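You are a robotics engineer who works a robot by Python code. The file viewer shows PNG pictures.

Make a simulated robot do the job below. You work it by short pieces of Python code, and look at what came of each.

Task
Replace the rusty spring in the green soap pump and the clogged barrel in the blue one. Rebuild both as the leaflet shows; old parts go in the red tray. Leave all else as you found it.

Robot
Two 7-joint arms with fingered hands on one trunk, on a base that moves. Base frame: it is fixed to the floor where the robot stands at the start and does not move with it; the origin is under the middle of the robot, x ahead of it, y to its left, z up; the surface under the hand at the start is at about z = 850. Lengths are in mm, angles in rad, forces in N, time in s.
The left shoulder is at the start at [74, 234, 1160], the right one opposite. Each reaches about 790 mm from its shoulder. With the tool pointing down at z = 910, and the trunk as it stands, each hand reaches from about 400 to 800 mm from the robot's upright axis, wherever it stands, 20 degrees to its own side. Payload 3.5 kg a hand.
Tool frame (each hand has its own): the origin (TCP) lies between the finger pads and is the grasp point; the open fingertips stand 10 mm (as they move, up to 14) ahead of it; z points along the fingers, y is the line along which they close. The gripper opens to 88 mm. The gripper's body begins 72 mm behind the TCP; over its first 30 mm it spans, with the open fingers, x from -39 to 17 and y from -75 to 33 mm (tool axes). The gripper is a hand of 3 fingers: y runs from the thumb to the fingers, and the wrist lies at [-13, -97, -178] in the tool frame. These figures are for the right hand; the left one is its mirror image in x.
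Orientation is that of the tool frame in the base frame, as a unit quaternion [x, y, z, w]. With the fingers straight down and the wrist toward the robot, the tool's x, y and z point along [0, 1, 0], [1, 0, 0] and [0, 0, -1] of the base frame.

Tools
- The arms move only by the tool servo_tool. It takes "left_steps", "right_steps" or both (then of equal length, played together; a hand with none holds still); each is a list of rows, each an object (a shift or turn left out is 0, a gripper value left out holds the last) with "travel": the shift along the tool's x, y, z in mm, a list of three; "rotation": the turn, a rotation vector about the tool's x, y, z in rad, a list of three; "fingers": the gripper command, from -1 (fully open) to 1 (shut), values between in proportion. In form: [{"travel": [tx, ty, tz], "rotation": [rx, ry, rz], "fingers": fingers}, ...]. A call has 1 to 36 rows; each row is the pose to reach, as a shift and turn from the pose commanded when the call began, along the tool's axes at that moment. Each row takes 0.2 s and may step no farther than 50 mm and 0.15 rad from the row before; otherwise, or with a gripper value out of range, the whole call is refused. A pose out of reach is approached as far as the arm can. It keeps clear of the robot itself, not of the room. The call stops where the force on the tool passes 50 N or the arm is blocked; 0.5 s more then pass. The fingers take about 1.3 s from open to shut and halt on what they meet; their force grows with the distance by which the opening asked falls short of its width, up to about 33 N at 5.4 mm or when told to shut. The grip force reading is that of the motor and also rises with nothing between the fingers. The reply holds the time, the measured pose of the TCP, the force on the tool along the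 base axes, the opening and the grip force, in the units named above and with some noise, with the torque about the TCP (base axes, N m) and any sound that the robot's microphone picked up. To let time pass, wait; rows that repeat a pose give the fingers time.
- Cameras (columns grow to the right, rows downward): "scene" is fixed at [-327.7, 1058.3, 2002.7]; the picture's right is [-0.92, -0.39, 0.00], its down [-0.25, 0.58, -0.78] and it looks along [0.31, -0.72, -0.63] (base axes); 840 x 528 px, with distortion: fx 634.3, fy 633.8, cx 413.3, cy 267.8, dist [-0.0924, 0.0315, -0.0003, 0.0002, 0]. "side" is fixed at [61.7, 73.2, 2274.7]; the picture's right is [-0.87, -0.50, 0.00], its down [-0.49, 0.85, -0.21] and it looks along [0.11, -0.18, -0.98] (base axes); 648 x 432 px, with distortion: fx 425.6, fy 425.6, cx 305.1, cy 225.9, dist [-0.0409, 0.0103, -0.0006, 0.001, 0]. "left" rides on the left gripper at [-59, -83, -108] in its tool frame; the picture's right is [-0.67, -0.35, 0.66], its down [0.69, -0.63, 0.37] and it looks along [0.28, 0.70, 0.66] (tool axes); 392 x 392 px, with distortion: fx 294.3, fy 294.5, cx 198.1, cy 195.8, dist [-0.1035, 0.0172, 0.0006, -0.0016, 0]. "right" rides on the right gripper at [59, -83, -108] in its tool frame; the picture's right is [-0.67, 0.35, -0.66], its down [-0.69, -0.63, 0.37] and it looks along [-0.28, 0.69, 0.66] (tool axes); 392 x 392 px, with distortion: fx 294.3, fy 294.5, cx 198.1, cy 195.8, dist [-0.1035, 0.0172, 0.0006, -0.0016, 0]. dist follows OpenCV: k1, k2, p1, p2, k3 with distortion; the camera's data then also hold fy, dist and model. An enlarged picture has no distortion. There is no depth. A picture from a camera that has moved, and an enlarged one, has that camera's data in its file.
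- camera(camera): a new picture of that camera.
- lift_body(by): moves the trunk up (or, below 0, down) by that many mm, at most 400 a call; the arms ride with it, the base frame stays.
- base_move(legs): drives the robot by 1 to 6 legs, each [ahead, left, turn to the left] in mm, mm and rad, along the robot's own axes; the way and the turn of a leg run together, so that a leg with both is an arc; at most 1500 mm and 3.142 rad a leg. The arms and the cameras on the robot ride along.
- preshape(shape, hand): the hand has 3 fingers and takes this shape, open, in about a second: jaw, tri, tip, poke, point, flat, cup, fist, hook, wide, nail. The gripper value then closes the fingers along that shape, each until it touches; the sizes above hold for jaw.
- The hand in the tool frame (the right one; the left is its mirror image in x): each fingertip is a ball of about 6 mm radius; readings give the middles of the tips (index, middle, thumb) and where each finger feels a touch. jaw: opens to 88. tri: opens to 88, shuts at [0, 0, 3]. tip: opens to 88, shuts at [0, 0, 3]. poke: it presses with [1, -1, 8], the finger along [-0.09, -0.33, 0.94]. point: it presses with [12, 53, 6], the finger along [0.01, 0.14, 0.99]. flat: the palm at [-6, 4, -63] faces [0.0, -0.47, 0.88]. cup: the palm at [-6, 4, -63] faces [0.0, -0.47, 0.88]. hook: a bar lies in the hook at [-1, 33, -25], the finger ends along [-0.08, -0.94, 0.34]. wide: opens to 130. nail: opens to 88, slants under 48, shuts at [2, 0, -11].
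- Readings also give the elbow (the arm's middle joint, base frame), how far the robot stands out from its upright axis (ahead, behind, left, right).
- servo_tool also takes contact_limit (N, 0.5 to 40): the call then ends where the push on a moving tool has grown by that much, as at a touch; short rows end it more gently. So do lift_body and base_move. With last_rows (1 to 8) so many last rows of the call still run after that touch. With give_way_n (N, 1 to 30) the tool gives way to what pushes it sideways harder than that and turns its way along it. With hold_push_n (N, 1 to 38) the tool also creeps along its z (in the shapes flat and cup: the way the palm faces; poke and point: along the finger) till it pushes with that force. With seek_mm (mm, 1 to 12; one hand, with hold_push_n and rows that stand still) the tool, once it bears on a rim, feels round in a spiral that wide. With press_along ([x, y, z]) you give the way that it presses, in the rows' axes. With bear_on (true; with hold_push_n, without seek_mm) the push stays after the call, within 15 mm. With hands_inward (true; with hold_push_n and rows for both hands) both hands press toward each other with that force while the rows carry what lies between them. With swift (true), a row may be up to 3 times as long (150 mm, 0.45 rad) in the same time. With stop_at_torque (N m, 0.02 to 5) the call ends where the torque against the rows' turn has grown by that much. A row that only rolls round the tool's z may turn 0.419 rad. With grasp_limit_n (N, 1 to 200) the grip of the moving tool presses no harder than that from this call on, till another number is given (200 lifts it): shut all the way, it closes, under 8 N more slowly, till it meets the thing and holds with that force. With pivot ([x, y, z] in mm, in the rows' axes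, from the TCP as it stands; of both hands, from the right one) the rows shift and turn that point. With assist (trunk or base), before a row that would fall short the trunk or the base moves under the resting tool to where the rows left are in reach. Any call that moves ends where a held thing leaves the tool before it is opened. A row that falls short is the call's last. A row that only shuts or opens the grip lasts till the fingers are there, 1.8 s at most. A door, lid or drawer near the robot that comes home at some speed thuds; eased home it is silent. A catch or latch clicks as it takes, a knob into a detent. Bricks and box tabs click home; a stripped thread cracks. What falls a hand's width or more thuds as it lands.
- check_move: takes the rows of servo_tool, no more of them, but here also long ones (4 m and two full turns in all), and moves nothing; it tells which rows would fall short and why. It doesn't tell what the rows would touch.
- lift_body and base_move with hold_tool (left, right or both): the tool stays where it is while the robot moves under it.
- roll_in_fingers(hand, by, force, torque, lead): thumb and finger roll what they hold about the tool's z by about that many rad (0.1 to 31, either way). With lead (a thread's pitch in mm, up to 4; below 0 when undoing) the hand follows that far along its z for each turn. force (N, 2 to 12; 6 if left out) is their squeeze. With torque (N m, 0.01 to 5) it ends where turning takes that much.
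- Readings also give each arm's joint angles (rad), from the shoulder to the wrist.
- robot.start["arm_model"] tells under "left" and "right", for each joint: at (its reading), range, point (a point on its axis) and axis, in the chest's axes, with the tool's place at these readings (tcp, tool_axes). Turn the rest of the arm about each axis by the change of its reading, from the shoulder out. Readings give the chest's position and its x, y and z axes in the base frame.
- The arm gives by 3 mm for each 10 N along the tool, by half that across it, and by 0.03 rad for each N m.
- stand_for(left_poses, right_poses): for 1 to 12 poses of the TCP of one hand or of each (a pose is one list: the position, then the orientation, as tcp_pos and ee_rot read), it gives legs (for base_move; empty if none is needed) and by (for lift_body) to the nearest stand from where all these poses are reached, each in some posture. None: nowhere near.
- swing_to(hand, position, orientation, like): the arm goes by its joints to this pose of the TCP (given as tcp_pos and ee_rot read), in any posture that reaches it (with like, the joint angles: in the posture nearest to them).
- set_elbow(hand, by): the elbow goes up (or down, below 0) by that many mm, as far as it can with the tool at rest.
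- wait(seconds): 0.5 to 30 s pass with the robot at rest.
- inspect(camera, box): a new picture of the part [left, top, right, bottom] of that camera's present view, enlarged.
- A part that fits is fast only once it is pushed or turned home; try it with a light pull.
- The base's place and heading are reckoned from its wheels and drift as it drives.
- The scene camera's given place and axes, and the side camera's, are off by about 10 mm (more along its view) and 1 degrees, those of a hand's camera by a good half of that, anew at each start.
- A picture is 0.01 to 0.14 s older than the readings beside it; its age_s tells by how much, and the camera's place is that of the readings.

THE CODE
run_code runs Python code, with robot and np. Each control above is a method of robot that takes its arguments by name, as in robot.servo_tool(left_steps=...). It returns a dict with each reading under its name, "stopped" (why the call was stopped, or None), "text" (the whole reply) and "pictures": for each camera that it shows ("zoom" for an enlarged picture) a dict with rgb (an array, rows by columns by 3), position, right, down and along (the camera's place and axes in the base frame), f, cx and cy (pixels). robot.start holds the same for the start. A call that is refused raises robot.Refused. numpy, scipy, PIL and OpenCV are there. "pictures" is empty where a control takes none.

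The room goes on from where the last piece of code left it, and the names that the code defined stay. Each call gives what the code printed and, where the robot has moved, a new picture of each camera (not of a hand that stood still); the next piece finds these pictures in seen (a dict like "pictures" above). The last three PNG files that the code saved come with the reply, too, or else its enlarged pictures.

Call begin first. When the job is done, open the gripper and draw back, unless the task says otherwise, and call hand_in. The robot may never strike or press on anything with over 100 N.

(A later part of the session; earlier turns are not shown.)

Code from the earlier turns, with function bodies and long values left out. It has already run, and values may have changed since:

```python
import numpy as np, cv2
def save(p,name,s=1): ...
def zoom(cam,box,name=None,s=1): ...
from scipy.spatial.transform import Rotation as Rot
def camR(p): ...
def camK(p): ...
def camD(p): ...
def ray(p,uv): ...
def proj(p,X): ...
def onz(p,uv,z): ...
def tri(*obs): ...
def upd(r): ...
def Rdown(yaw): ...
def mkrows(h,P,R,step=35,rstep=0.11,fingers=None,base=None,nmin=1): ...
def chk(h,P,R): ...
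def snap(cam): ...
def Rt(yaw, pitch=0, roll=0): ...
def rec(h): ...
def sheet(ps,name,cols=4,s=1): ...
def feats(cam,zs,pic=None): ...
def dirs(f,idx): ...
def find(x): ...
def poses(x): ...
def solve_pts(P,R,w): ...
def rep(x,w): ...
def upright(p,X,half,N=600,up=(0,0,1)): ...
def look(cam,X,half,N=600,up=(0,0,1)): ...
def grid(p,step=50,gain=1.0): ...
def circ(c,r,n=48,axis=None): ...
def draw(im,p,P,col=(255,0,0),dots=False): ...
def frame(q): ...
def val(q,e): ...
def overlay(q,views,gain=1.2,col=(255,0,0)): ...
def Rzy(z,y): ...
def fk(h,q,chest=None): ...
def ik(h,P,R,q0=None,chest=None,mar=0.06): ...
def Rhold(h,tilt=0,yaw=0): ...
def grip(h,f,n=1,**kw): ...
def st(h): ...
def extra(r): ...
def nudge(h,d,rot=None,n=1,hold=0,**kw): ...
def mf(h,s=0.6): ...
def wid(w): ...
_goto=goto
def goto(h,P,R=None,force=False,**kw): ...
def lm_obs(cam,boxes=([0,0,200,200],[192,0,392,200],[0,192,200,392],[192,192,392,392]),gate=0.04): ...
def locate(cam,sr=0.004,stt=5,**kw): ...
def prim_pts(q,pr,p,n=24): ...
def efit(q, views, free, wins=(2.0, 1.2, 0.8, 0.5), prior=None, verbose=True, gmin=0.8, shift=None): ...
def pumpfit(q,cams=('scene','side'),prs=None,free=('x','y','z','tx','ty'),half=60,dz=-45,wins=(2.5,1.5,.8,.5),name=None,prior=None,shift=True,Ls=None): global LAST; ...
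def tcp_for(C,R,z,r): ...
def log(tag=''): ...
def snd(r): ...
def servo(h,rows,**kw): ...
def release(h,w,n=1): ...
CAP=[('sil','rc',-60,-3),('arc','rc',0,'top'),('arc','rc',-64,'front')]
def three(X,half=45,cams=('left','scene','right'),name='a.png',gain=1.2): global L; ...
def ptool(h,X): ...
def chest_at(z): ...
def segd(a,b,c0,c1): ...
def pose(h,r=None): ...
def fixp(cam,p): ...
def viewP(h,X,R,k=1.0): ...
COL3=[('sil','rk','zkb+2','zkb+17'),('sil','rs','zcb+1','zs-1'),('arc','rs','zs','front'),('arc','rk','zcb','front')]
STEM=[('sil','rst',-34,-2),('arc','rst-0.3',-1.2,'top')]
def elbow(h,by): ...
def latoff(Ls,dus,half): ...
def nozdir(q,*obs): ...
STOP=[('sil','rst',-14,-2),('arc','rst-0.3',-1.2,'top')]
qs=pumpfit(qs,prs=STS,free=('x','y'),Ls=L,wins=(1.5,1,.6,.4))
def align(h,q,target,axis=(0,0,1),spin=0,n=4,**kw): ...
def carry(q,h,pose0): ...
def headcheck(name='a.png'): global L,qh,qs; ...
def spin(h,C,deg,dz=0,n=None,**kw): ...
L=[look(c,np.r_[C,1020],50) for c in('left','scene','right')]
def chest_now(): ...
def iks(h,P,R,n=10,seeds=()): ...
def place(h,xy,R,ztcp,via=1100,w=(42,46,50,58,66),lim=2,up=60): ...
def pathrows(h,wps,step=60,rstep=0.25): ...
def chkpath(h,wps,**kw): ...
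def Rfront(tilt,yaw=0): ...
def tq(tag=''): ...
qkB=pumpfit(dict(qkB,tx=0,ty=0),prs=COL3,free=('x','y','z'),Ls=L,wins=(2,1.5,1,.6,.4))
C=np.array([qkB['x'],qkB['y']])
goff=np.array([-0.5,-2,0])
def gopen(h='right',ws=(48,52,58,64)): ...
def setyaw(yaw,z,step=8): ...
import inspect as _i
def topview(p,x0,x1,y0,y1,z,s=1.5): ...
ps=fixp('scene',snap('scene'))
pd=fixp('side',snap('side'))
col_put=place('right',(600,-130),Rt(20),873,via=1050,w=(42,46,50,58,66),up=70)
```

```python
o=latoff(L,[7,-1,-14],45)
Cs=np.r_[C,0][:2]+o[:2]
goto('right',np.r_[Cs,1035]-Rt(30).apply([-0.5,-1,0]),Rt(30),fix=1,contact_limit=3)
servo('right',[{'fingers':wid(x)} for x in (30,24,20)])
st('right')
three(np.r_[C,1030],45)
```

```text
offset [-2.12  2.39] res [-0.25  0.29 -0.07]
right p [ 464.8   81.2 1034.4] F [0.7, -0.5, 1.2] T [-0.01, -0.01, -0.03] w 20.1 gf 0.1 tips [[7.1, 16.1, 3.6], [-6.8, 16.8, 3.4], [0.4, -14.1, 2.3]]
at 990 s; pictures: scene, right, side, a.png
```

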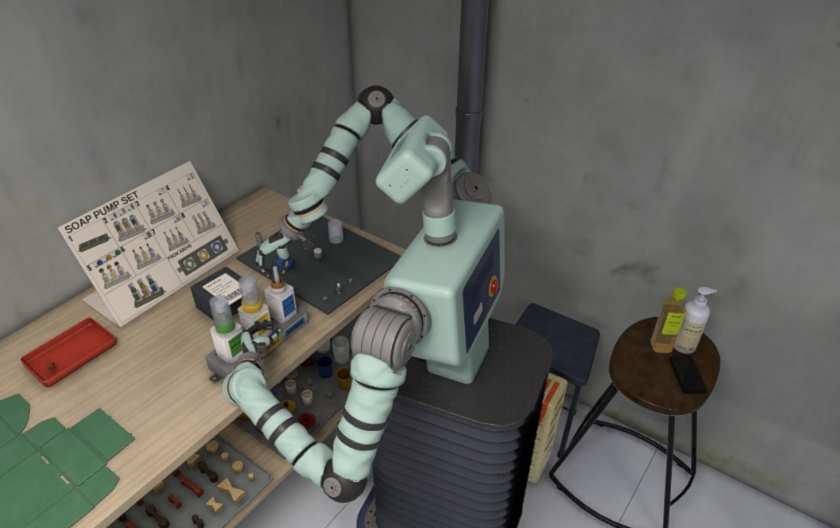

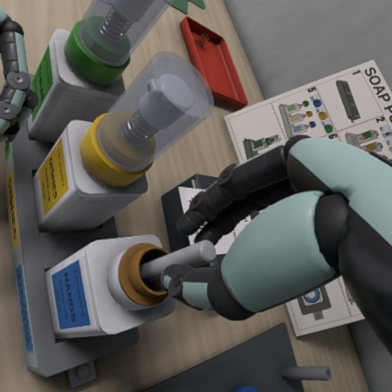

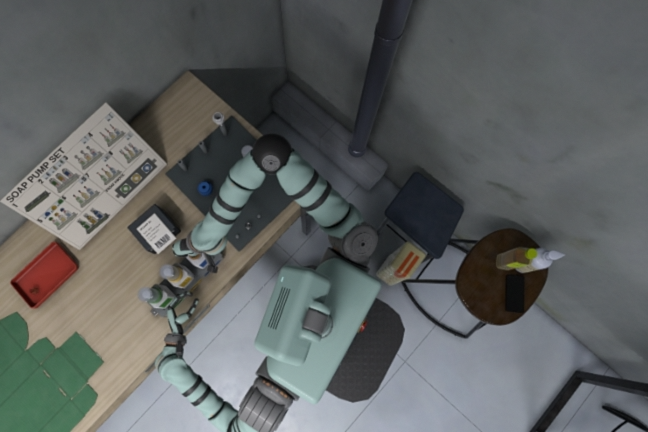

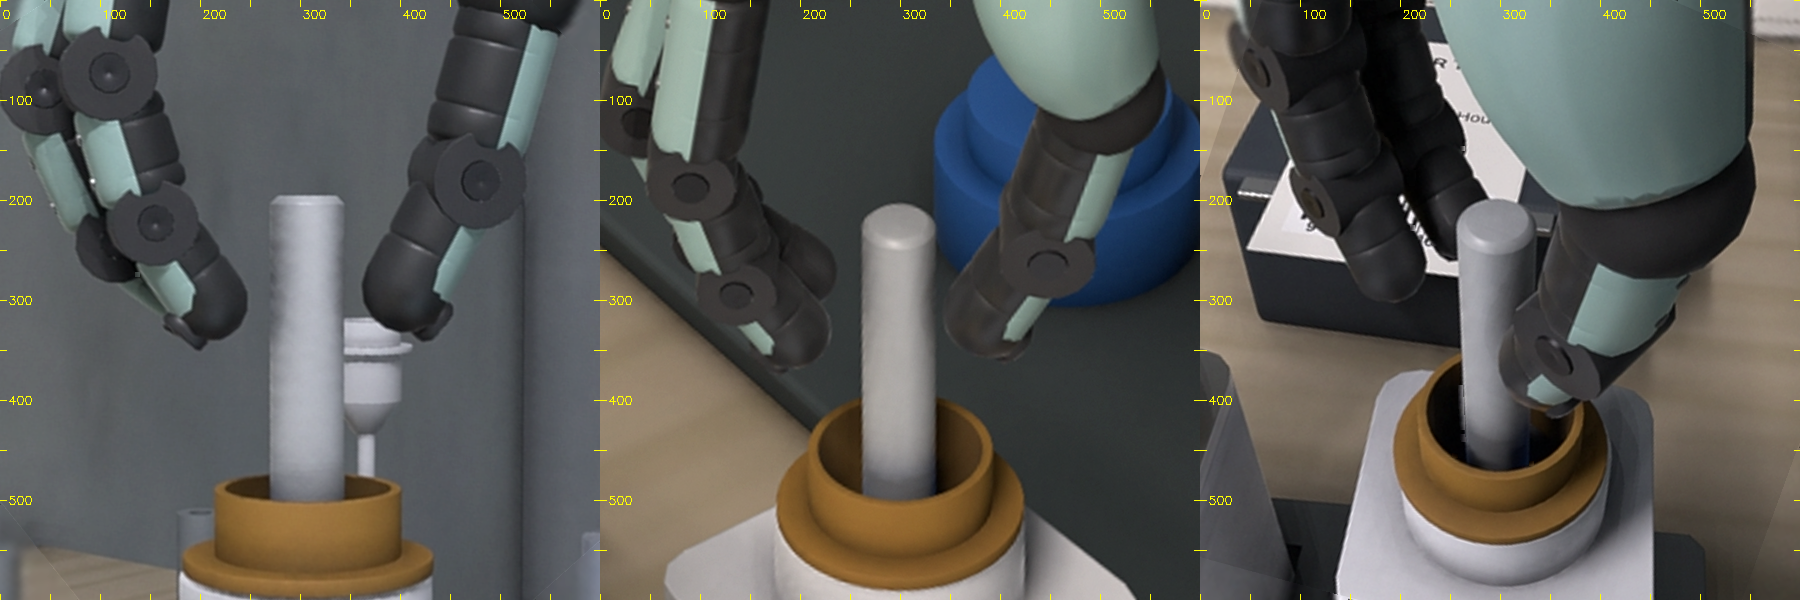

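```python
servo('right',[{'fingers':wid(x)} for x in (17,14,11,8)]+[{'fingers':1.0}],grasp_limit_n=5); st('right')
pis_get=pose('right')
r=nudge('right',[0,0,20],n=8,contact_limit=2); log(); st('right')
three(np.r_[C,1030],45)
```

```text
right p [ 464.8   81.2 1034.4] F [0.2, -0.5, -0.2] T [0.0, -0.01, 0.04] w 9.0 gf 3.6 tips [[6.3, 8.1, 2.6], [-6.9, 10.7, 3.1], [1.1, -7.6, 1.8]]
 R [ 466.5   82.  1055. ] [ 0.68 -0.38 -0.28] 8.6 | L [405.6 196.8 967.8] [ 0.22 -0.16  0.1 ] 14.4
right p [ 466.5   82.  1055. ] F [-0.7, 0.5, 0.4] T [-0.01, 0.0, 0.01] w 8.6 gf 4.3 tips [[7.0, 7.2, 3.8], [-6.9, 10.7, 3.1], [0.1, -8.1, 1.7]]
at 994 s; pictures: scene, right, side, a.png
```

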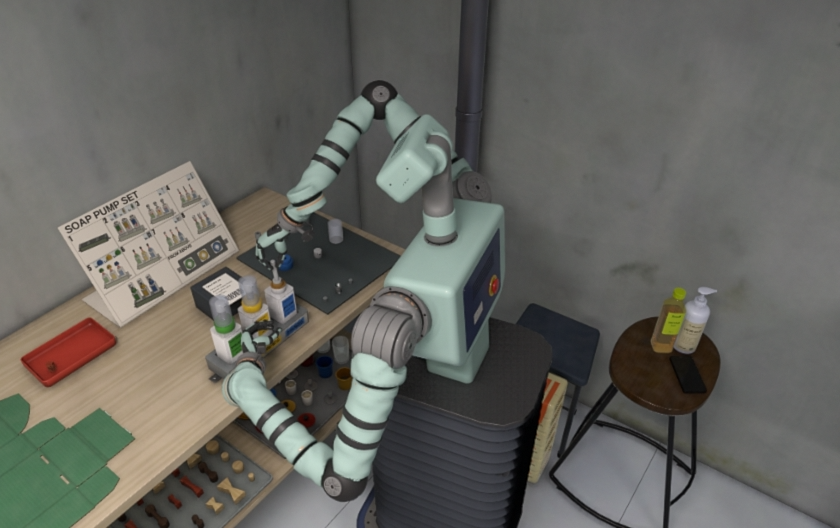

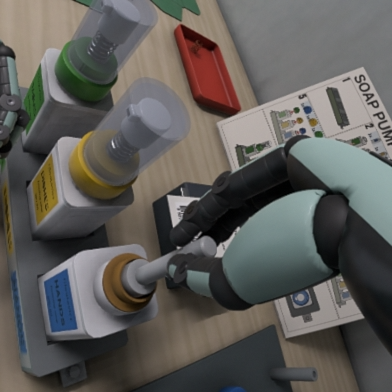

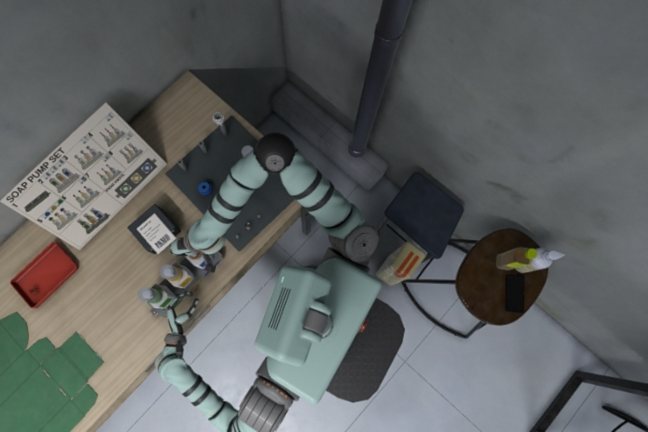

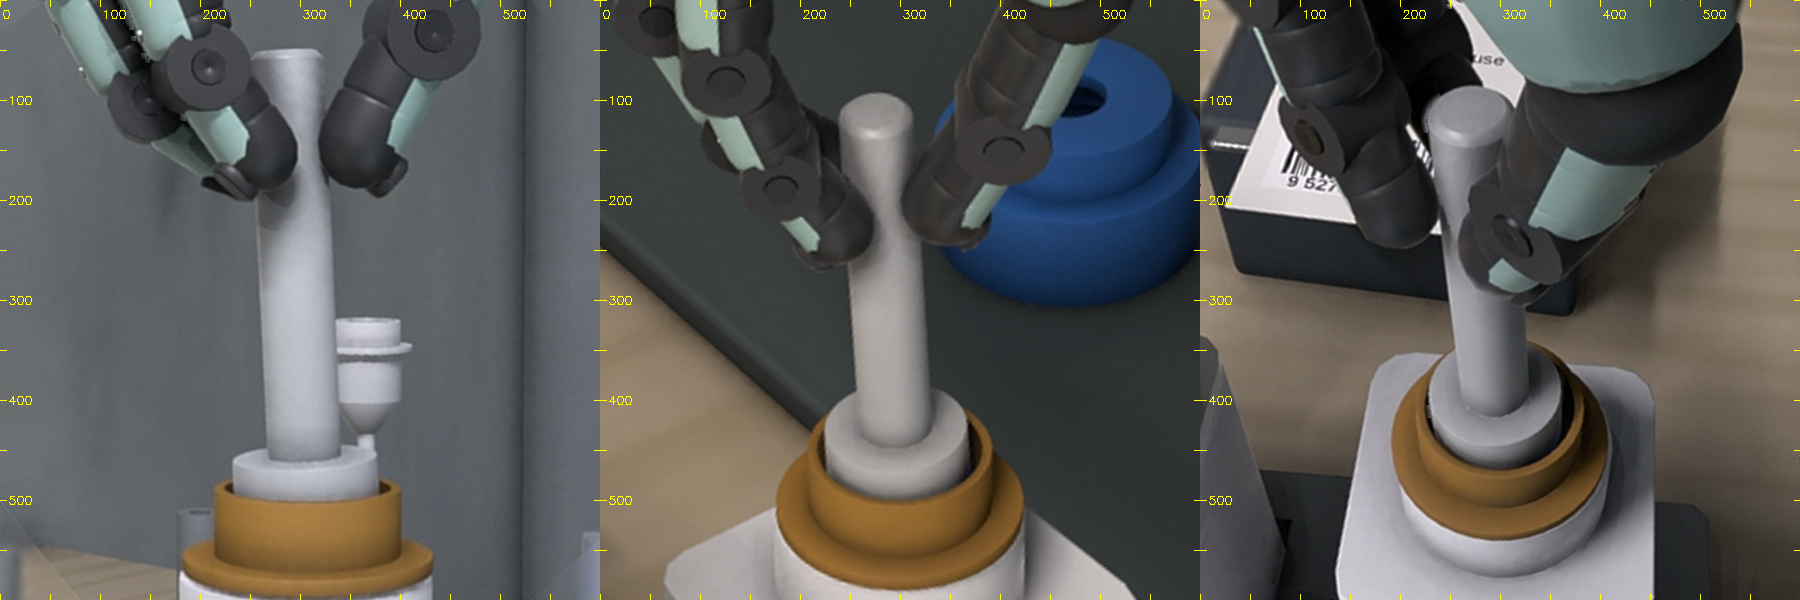

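```python
r=nudge('right',[0,0,26],n=10,contact_limit=2); log(); st('right')
three(np.r_[C,1045],55)
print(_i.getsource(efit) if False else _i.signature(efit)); print(STEM,STOP,qs,qkB)
print(COL3); print(CAP)
```

```text
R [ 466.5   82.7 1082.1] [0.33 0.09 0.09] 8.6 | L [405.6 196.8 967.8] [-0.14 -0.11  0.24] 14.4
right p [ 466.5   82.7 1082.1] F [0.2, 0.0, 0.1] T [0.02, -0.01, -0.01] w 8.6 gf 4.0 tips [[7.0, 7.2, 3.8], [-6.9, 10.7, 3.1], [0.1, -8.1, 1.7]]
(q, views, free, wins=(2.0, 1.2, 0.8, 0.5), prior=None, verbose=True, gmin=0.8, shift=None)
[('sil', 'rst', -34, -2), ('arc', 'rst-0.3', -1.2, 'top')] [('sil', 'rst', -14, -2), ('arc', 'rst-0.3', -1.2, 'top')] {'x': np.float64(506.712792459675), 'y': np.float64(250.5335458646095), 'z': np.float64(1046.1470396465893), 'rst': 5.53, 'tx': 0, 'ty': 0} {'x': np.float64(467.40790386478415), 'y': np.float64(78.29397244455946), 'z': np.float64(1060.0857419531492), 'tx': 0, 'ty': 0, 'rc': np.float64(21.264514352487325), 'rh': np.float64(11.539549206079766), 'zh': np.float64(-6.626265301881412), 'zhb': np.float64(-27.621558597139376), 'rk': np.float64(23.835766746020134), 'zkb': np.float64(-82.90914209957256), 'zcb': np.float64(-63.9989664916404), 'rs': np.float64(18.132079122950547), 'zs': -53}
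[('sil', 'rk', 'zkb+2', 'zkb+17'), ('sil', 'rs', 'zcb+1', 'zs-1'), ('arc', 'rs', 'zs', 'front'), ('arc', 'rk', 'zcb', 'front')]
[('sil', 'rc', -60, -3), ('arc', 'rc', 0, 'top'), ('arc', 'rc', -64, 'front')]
at 997 s; pictures: scene, right, side, a.png
```

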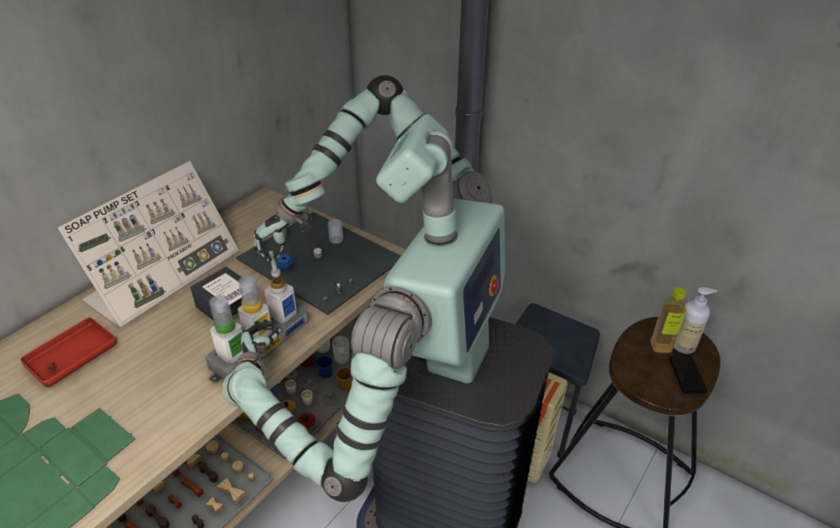

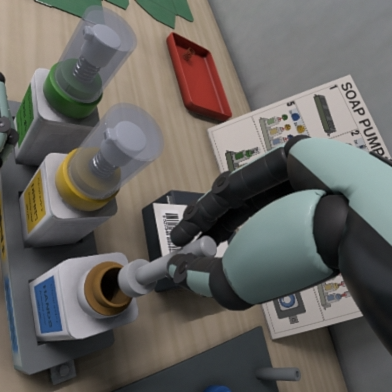

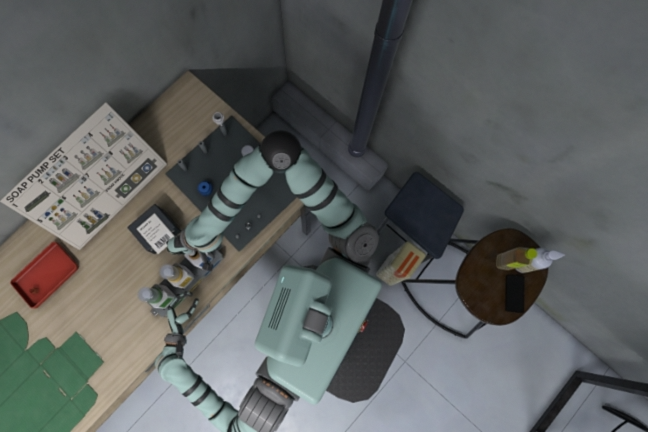

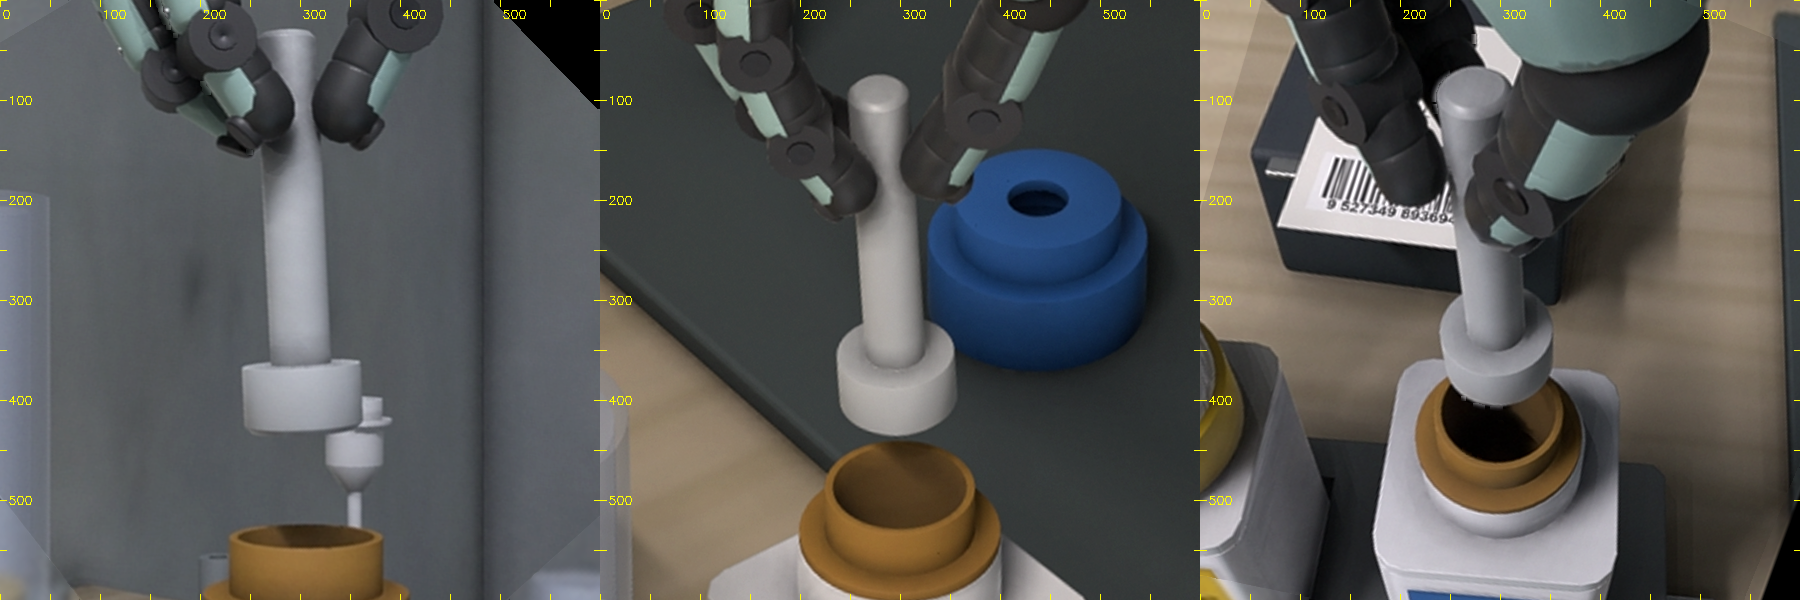

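```python
PIS=[('sil','rst',-56,-24),('sil','rf',-71,-63),('arc','rf',-73,'front'),('arc','rst-0.3',-1.2,'top')]
Xt,_=tri((L[0],(288,32)),(L[1],(278,92)),(L[2],(275,92))); Xb,_=tri((L[0],(302,365)),(L[1],(296,353)),(L[2],(296,330)))
print(Xt,Xb)
a=(Xt-Xb)/np.linalg.norm(Xt-Xb)
qp=dict(x=Xt[0],y=Xt[1],z=Xt[2],rst=5.5,rf=10.8,tx=a[0]/a[2]*1e3,ty=a[1]/a[2]*1e3)
qp=pumpfit(qp,prs=PIS,Ls=L,free=('x','y','z','tx','ty','rf'),wins=(1.5,1,.6),name='b.png')
print(qp)
```

```text
[ 469.01   81.67 1093.78] [ 467.56   78.78 1033.21]
{'x': 470.9, 'y': 80.09, 'z': 1092.85, 'tx': 15.52, 'ty': 63.29, 'rf': 10.91} med 0.06 inl 0.8 shifts [ 1.39 -2.27 -0.23  0.33 -1.93  0.18]
{'x': np.float64(470.89790255414675), 'y': np.float64(80.09393717871555), 'z': np.float64(1092.8467903248795), 'rst': 5.5, 'rf': np.float64(10.914288718231575), 'tx': np.float64(15.52390765379809), 'ty': np.float64(63.2896488392008)}
at 997 s; pictures: b.png
```

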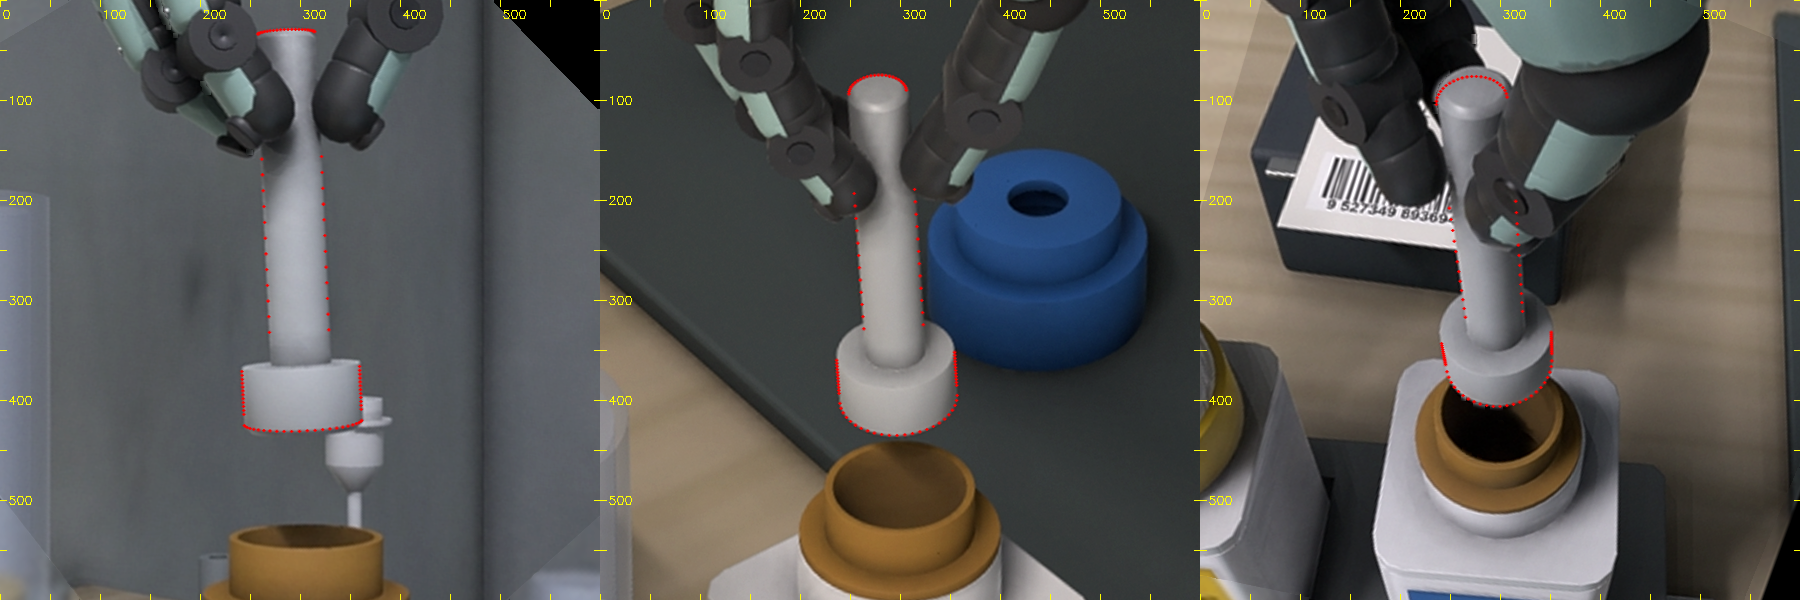

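```python
qp.update(tx=20,ty=55)
qp=align('right',qp,[470,78,1120],n=5)
Rp=Rot.from_euler('z',-18,degrees=True)*pose('right')[1]
print(chk('right',[510,-100,919],Rp))
goto('right',[510,-100,1100],Rp)
goto('right',[510,-100,970],Rp)
goto('right',[510,-100,930],Rp,step=12,contact_limit=3); st('right')
three([510,-100,895],55,cams=('scene','side','right'))
```

```text
every row is in reach
right fingertips at the last pose, as now bent (base frame): [[514.0, -91.0, 915.0], [521.0, -104.0, 914.0], [501.0, -102.0, 915.0]]
goto err right [-0.8 -1.  -4. ] [ 0.21 -0.37  0.08]
goto err right [0.3 1.1 2.6] [-0.15  0.09 -0.56]
right p [ 507.6 -100.4  930.6] F [0.3, 0.5, -0.1] T [0.0, -0.03, -0.06] w 5.2 gf 3.7 tips [[7.1, 6.7, 3.1], [-7.6, 9.5, 4.2], [-0.1, -7.4, 2.5]]
at 1004 s; pictures: scene, right, side, a.png
```

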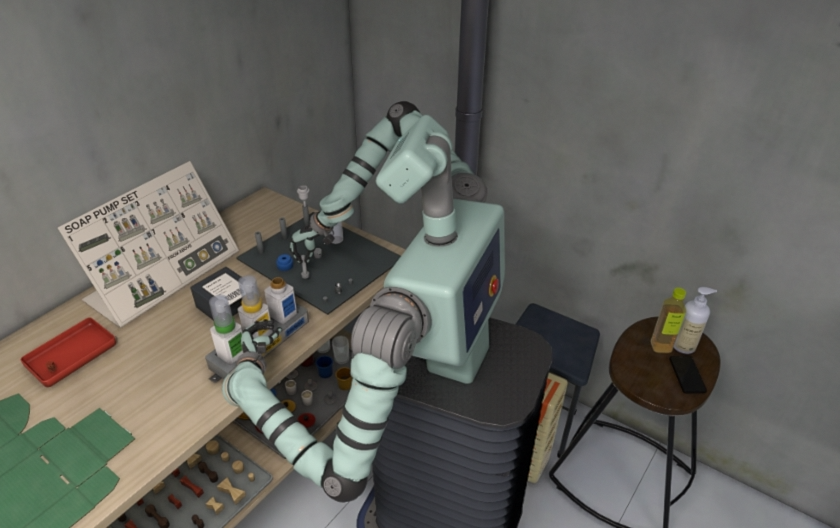

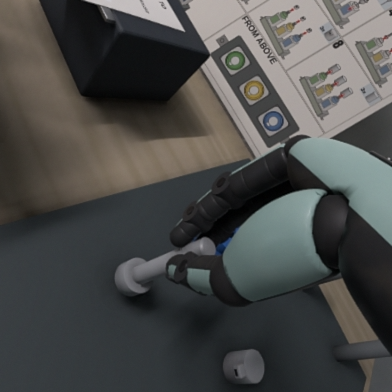

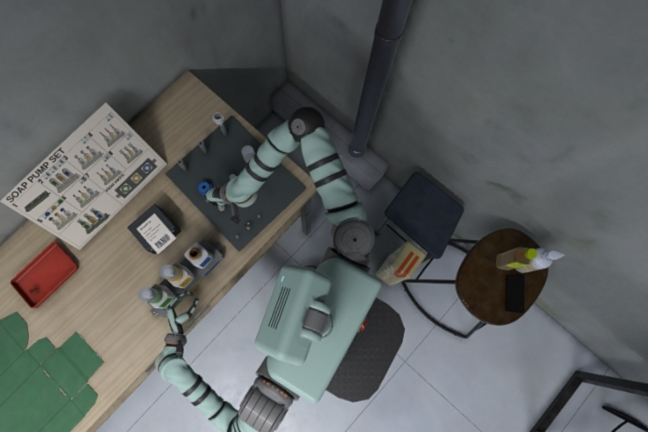

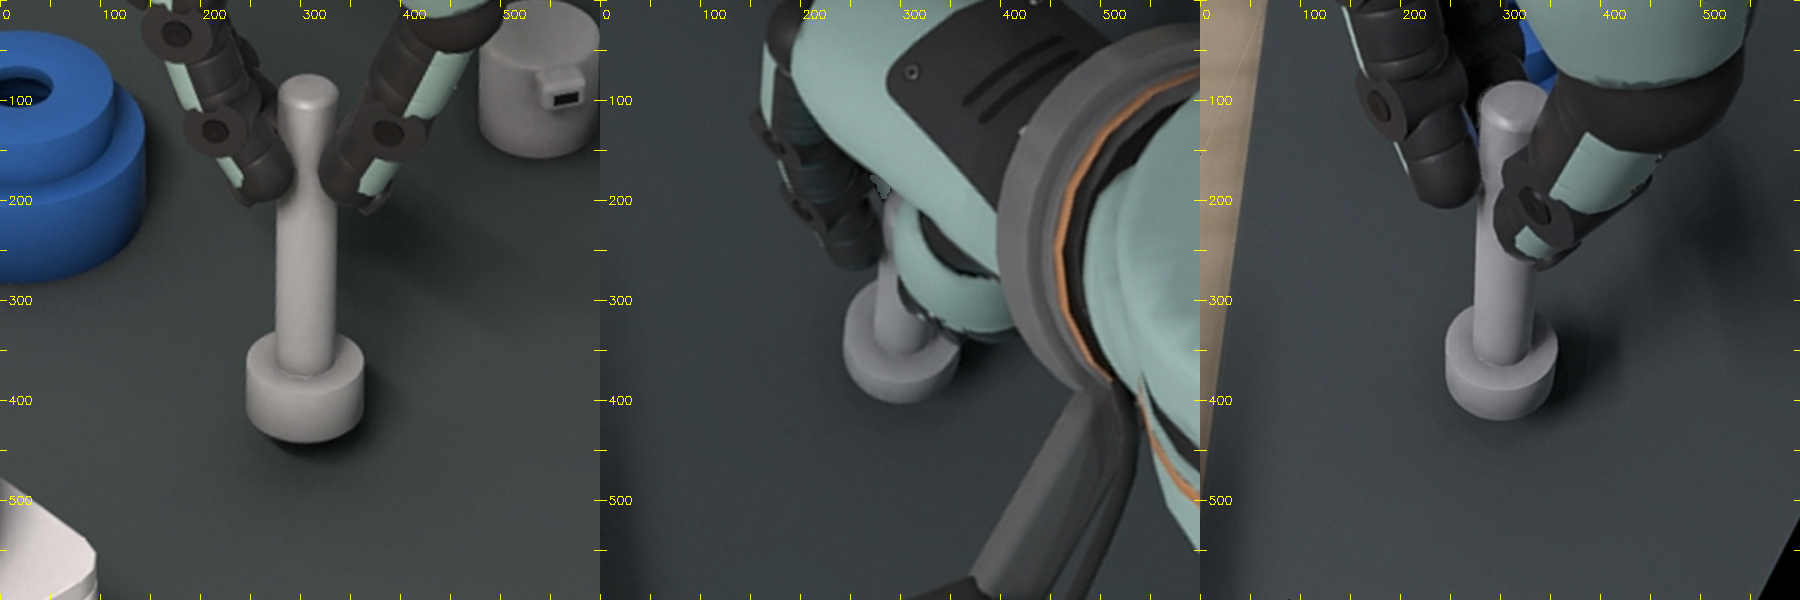

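```python
r=nudge('right',[0,0,-14],n=20,contact_limit=1.5); log(); st('right')
print(r['stopped'])
pis_put=pose('right')
three([510,-100,890],55,cams=('scene','right'))
```

```text
> stopped in row 18 (right hand): the force on the tool changed by as much as was asked; the commanded pose now lies on the row's line, as far along as the tool got
 R [ 509.3 -101.6  918.8] [ 0.18 -0.19 -0.1 ] 6.1 | L [405.3 194.4 967.3] [ 0.1  -0.13  0.19] 14.4
right p [ 509.3 -101.6  918.8] F [-1.2, 0.5, -0.7] T [0.03, 0.02, -0.01] w 6.1 gf 4.8 tips [[7.1, 6.7, 3.1], [-7.6, 10.2, 2.8], [1.2, -8.1, 1.1]]
stopped in row 18 (right hand): the force on the tool changed by as much as was asked; the commanded pose now lies on the row's line, as far along as the tool got
at 1009 s; pictures: scene, right, side, a.png
```

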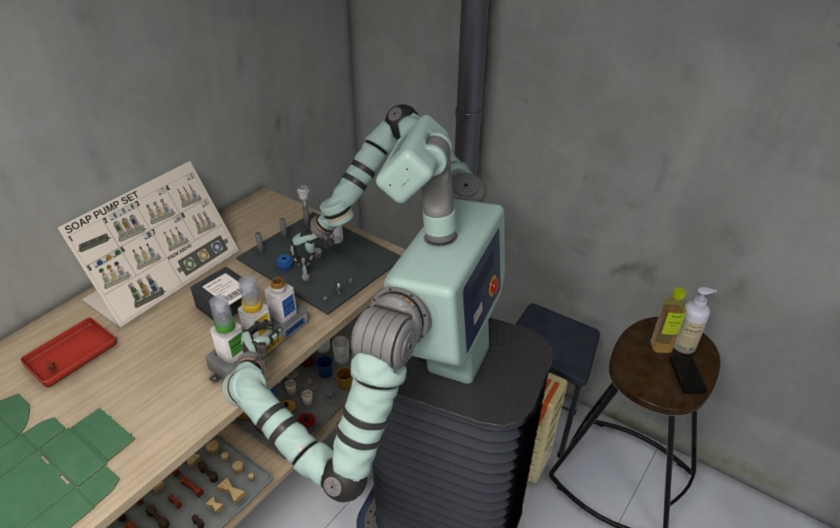

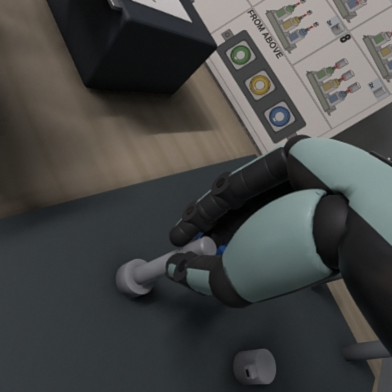

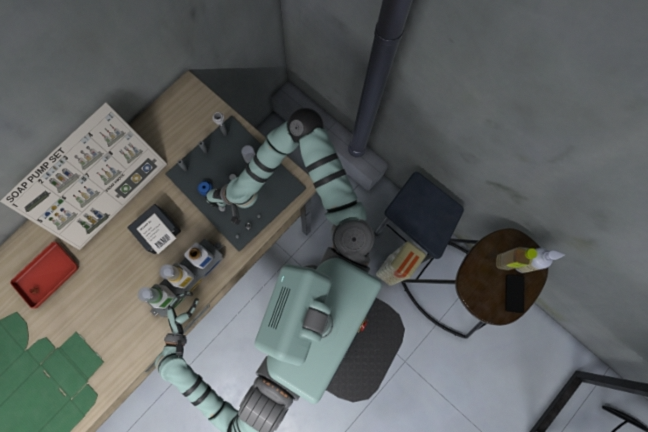

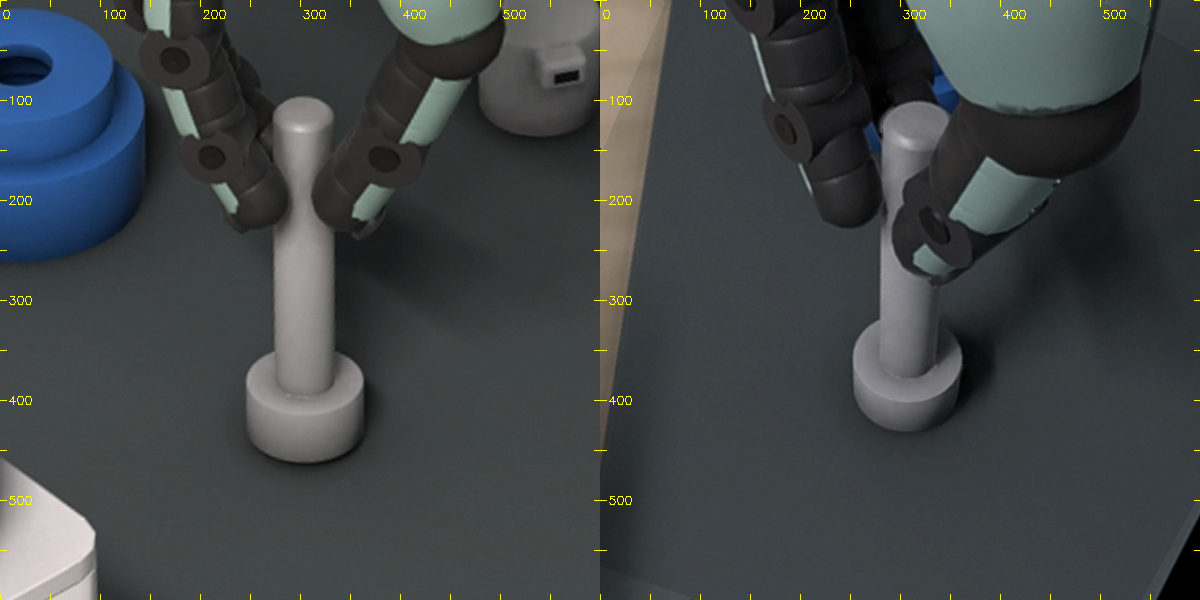

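```python
servo('right',[{'fingers':wid(x)} for x in (9,12,15,19,24,30,36,42)]); st('right')
three([510,-100,890],55,cams=('scene','right'),name='b.png')
nudge('right',[0,0,60],n=6,contact_limit=2)
three([510,-100,890],55,cams=('scene','right'))
```

```text
right p [ 509.2 -101.6  918.9] F [-0.2, 0.3, 0.2] T [-0.02, 0.01, 0.0] w 41.0 gf 0.1 tips [[8.7, 27.4, 2.8], [-8.0, 27.5, 3.1], [-0.4, -26.7, 2.0]]
at 1014 s; pictures: scene, right, side, b.png, a.png
```

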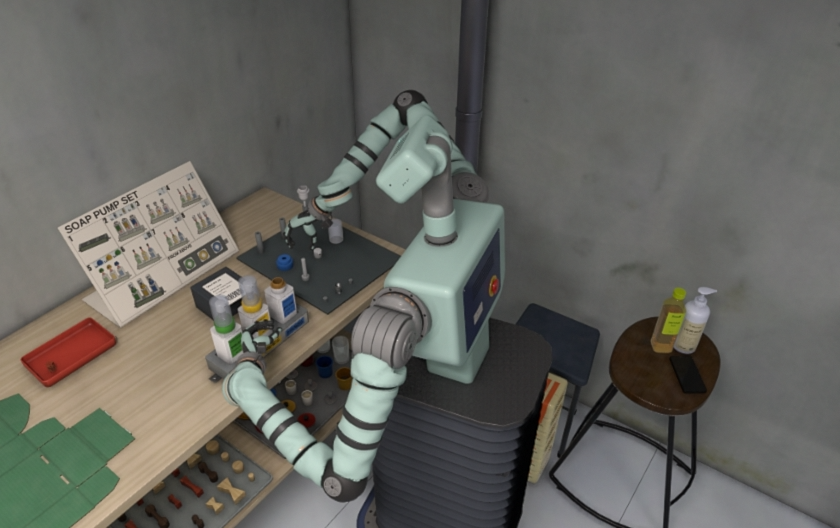

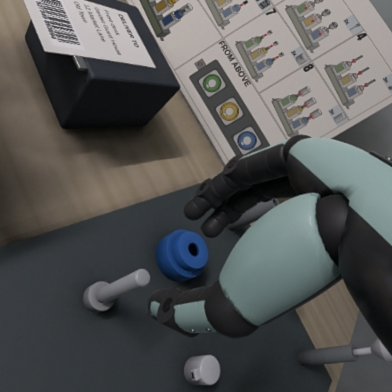

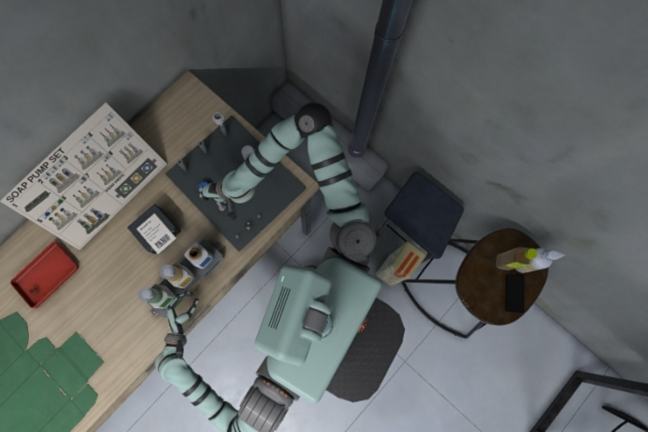

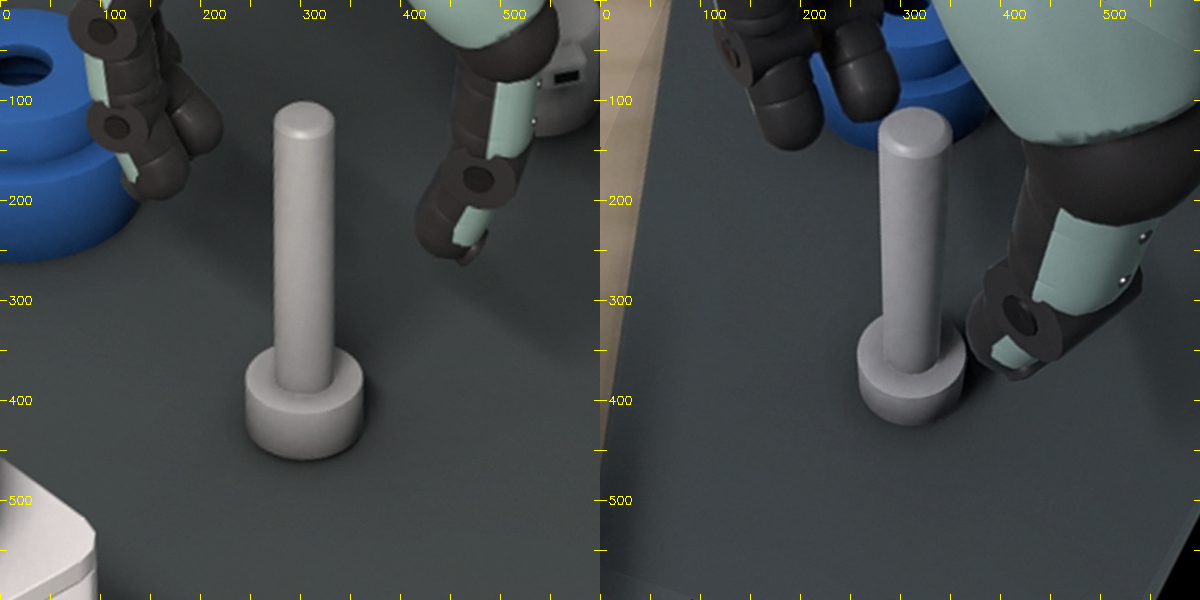

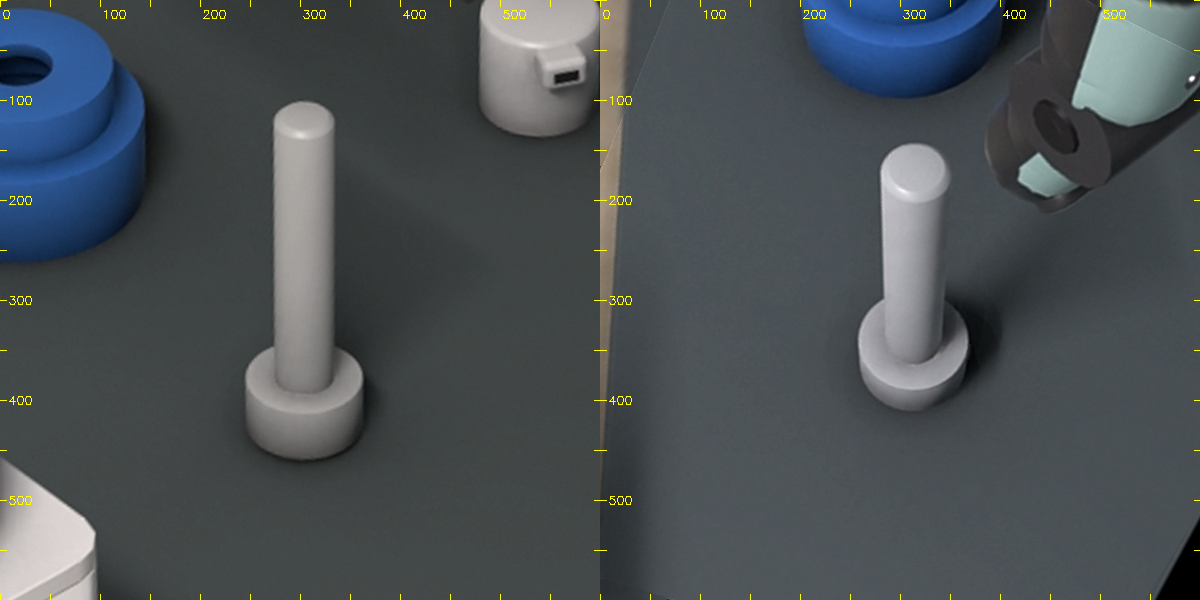

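```python
goto('right',[505,-90,1080],Rt(20))
goto('right',np.r_[C,1080],Rt(20))
Cb=C+np.array([-1.5,2.0])
goto('right',np.r_[Cb,1025]-Rt(20).apply([-0.5,-1,0]),Rt(20),fix=1)
goto('right',np.r_[Cb,1007]-Rt(20).apply([-0.5,-1,0]),Rt(20),fix=1,contact_limit=2,step=6)
st('right')
three(np.r_[C,1000],40)
```

```text
goto err right [-1.9 -0.2 -1.1] [0.04 0.25 0.36]
goto err right [ 2.79  3.01 -0.5 ] [-0.25  0.04 -0.46]
goto err right [ 0.02 -1.41  1.5 ] [ 0.06 -0.32 -0.21]
right p [ 465.7   79.3 1008.5] F [-0.6, 0.4, 0.1] T [-0.04, -0.01, 0.01] w 41.5 gf 0.0 tips [[8.7, 27.4, 2.8], [-8.0, 27.5, 3.1], [-0.3, -27.9, 1.7]]
at 1020 s; pictures: scene, right, side, a.png
```

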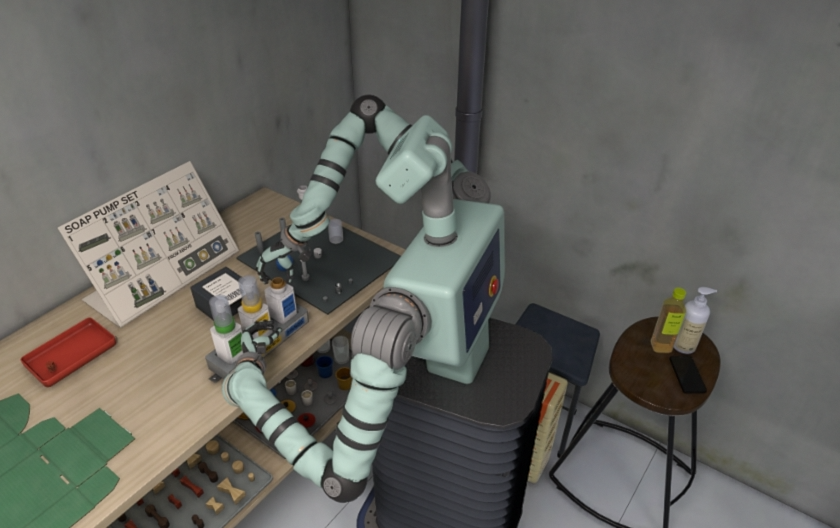

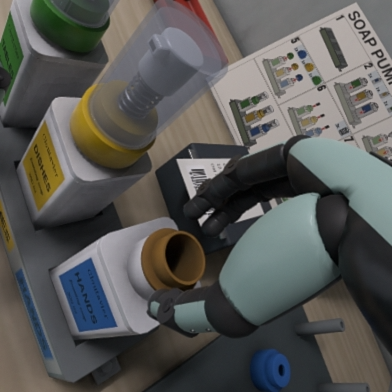

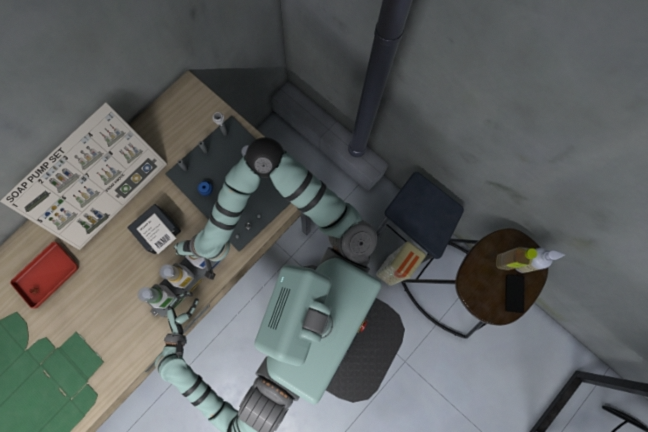

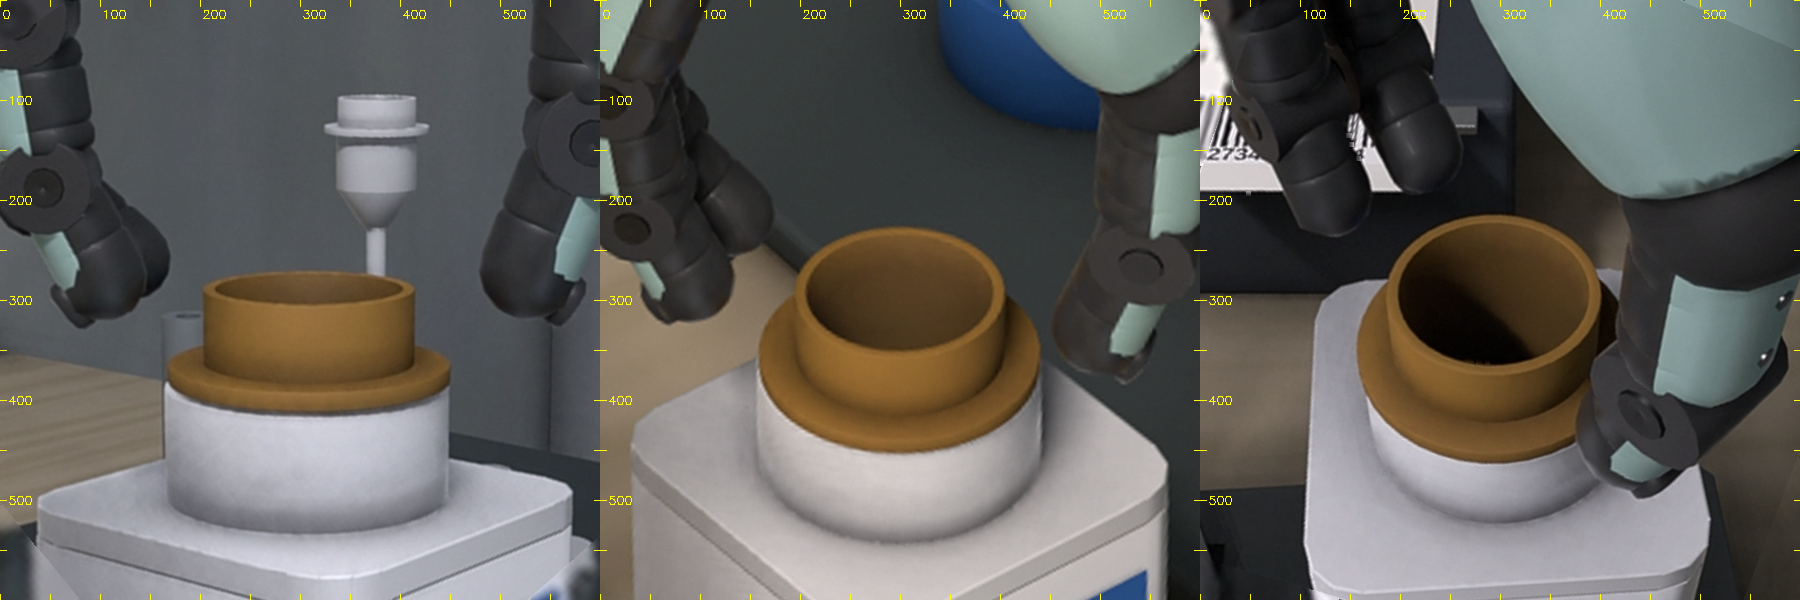

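```python
nudge('right',[0.5,0.7,-6],n=4,contact_limit=2); st('right')
servo('right',[{'fingers':wid(x)} for x in (37,33,29,25)]+[{'fingers':1.0}],grasp_limit_n=6); st('right')
bar_get=pose('right')
three(np.r_[C,1000],40)
```

```text
right p [ 465.2   79.1 1000. ] F [1.0, 0.0, 0.7] T [0.02, 0.0, -0.03] w 41.5 gf 0.0 tips [[8.7, 27.4, 2.8], [-8.0, 27.5, 3.1], [-0.3, -27.9, 1.7]]
right p [ 465.3   79.3 1000.4] F [0.3, -0.1, 1.7] T [0.02, -0.03, 0.0] w 27.2 gf 5.7 tips [[7.0, 18.3, 3.4], [-6.9, 21.7, 2.9], [0.0, -17.6, 2.1]]
at 1024 s; pictures: scene, right, side, a.png
```

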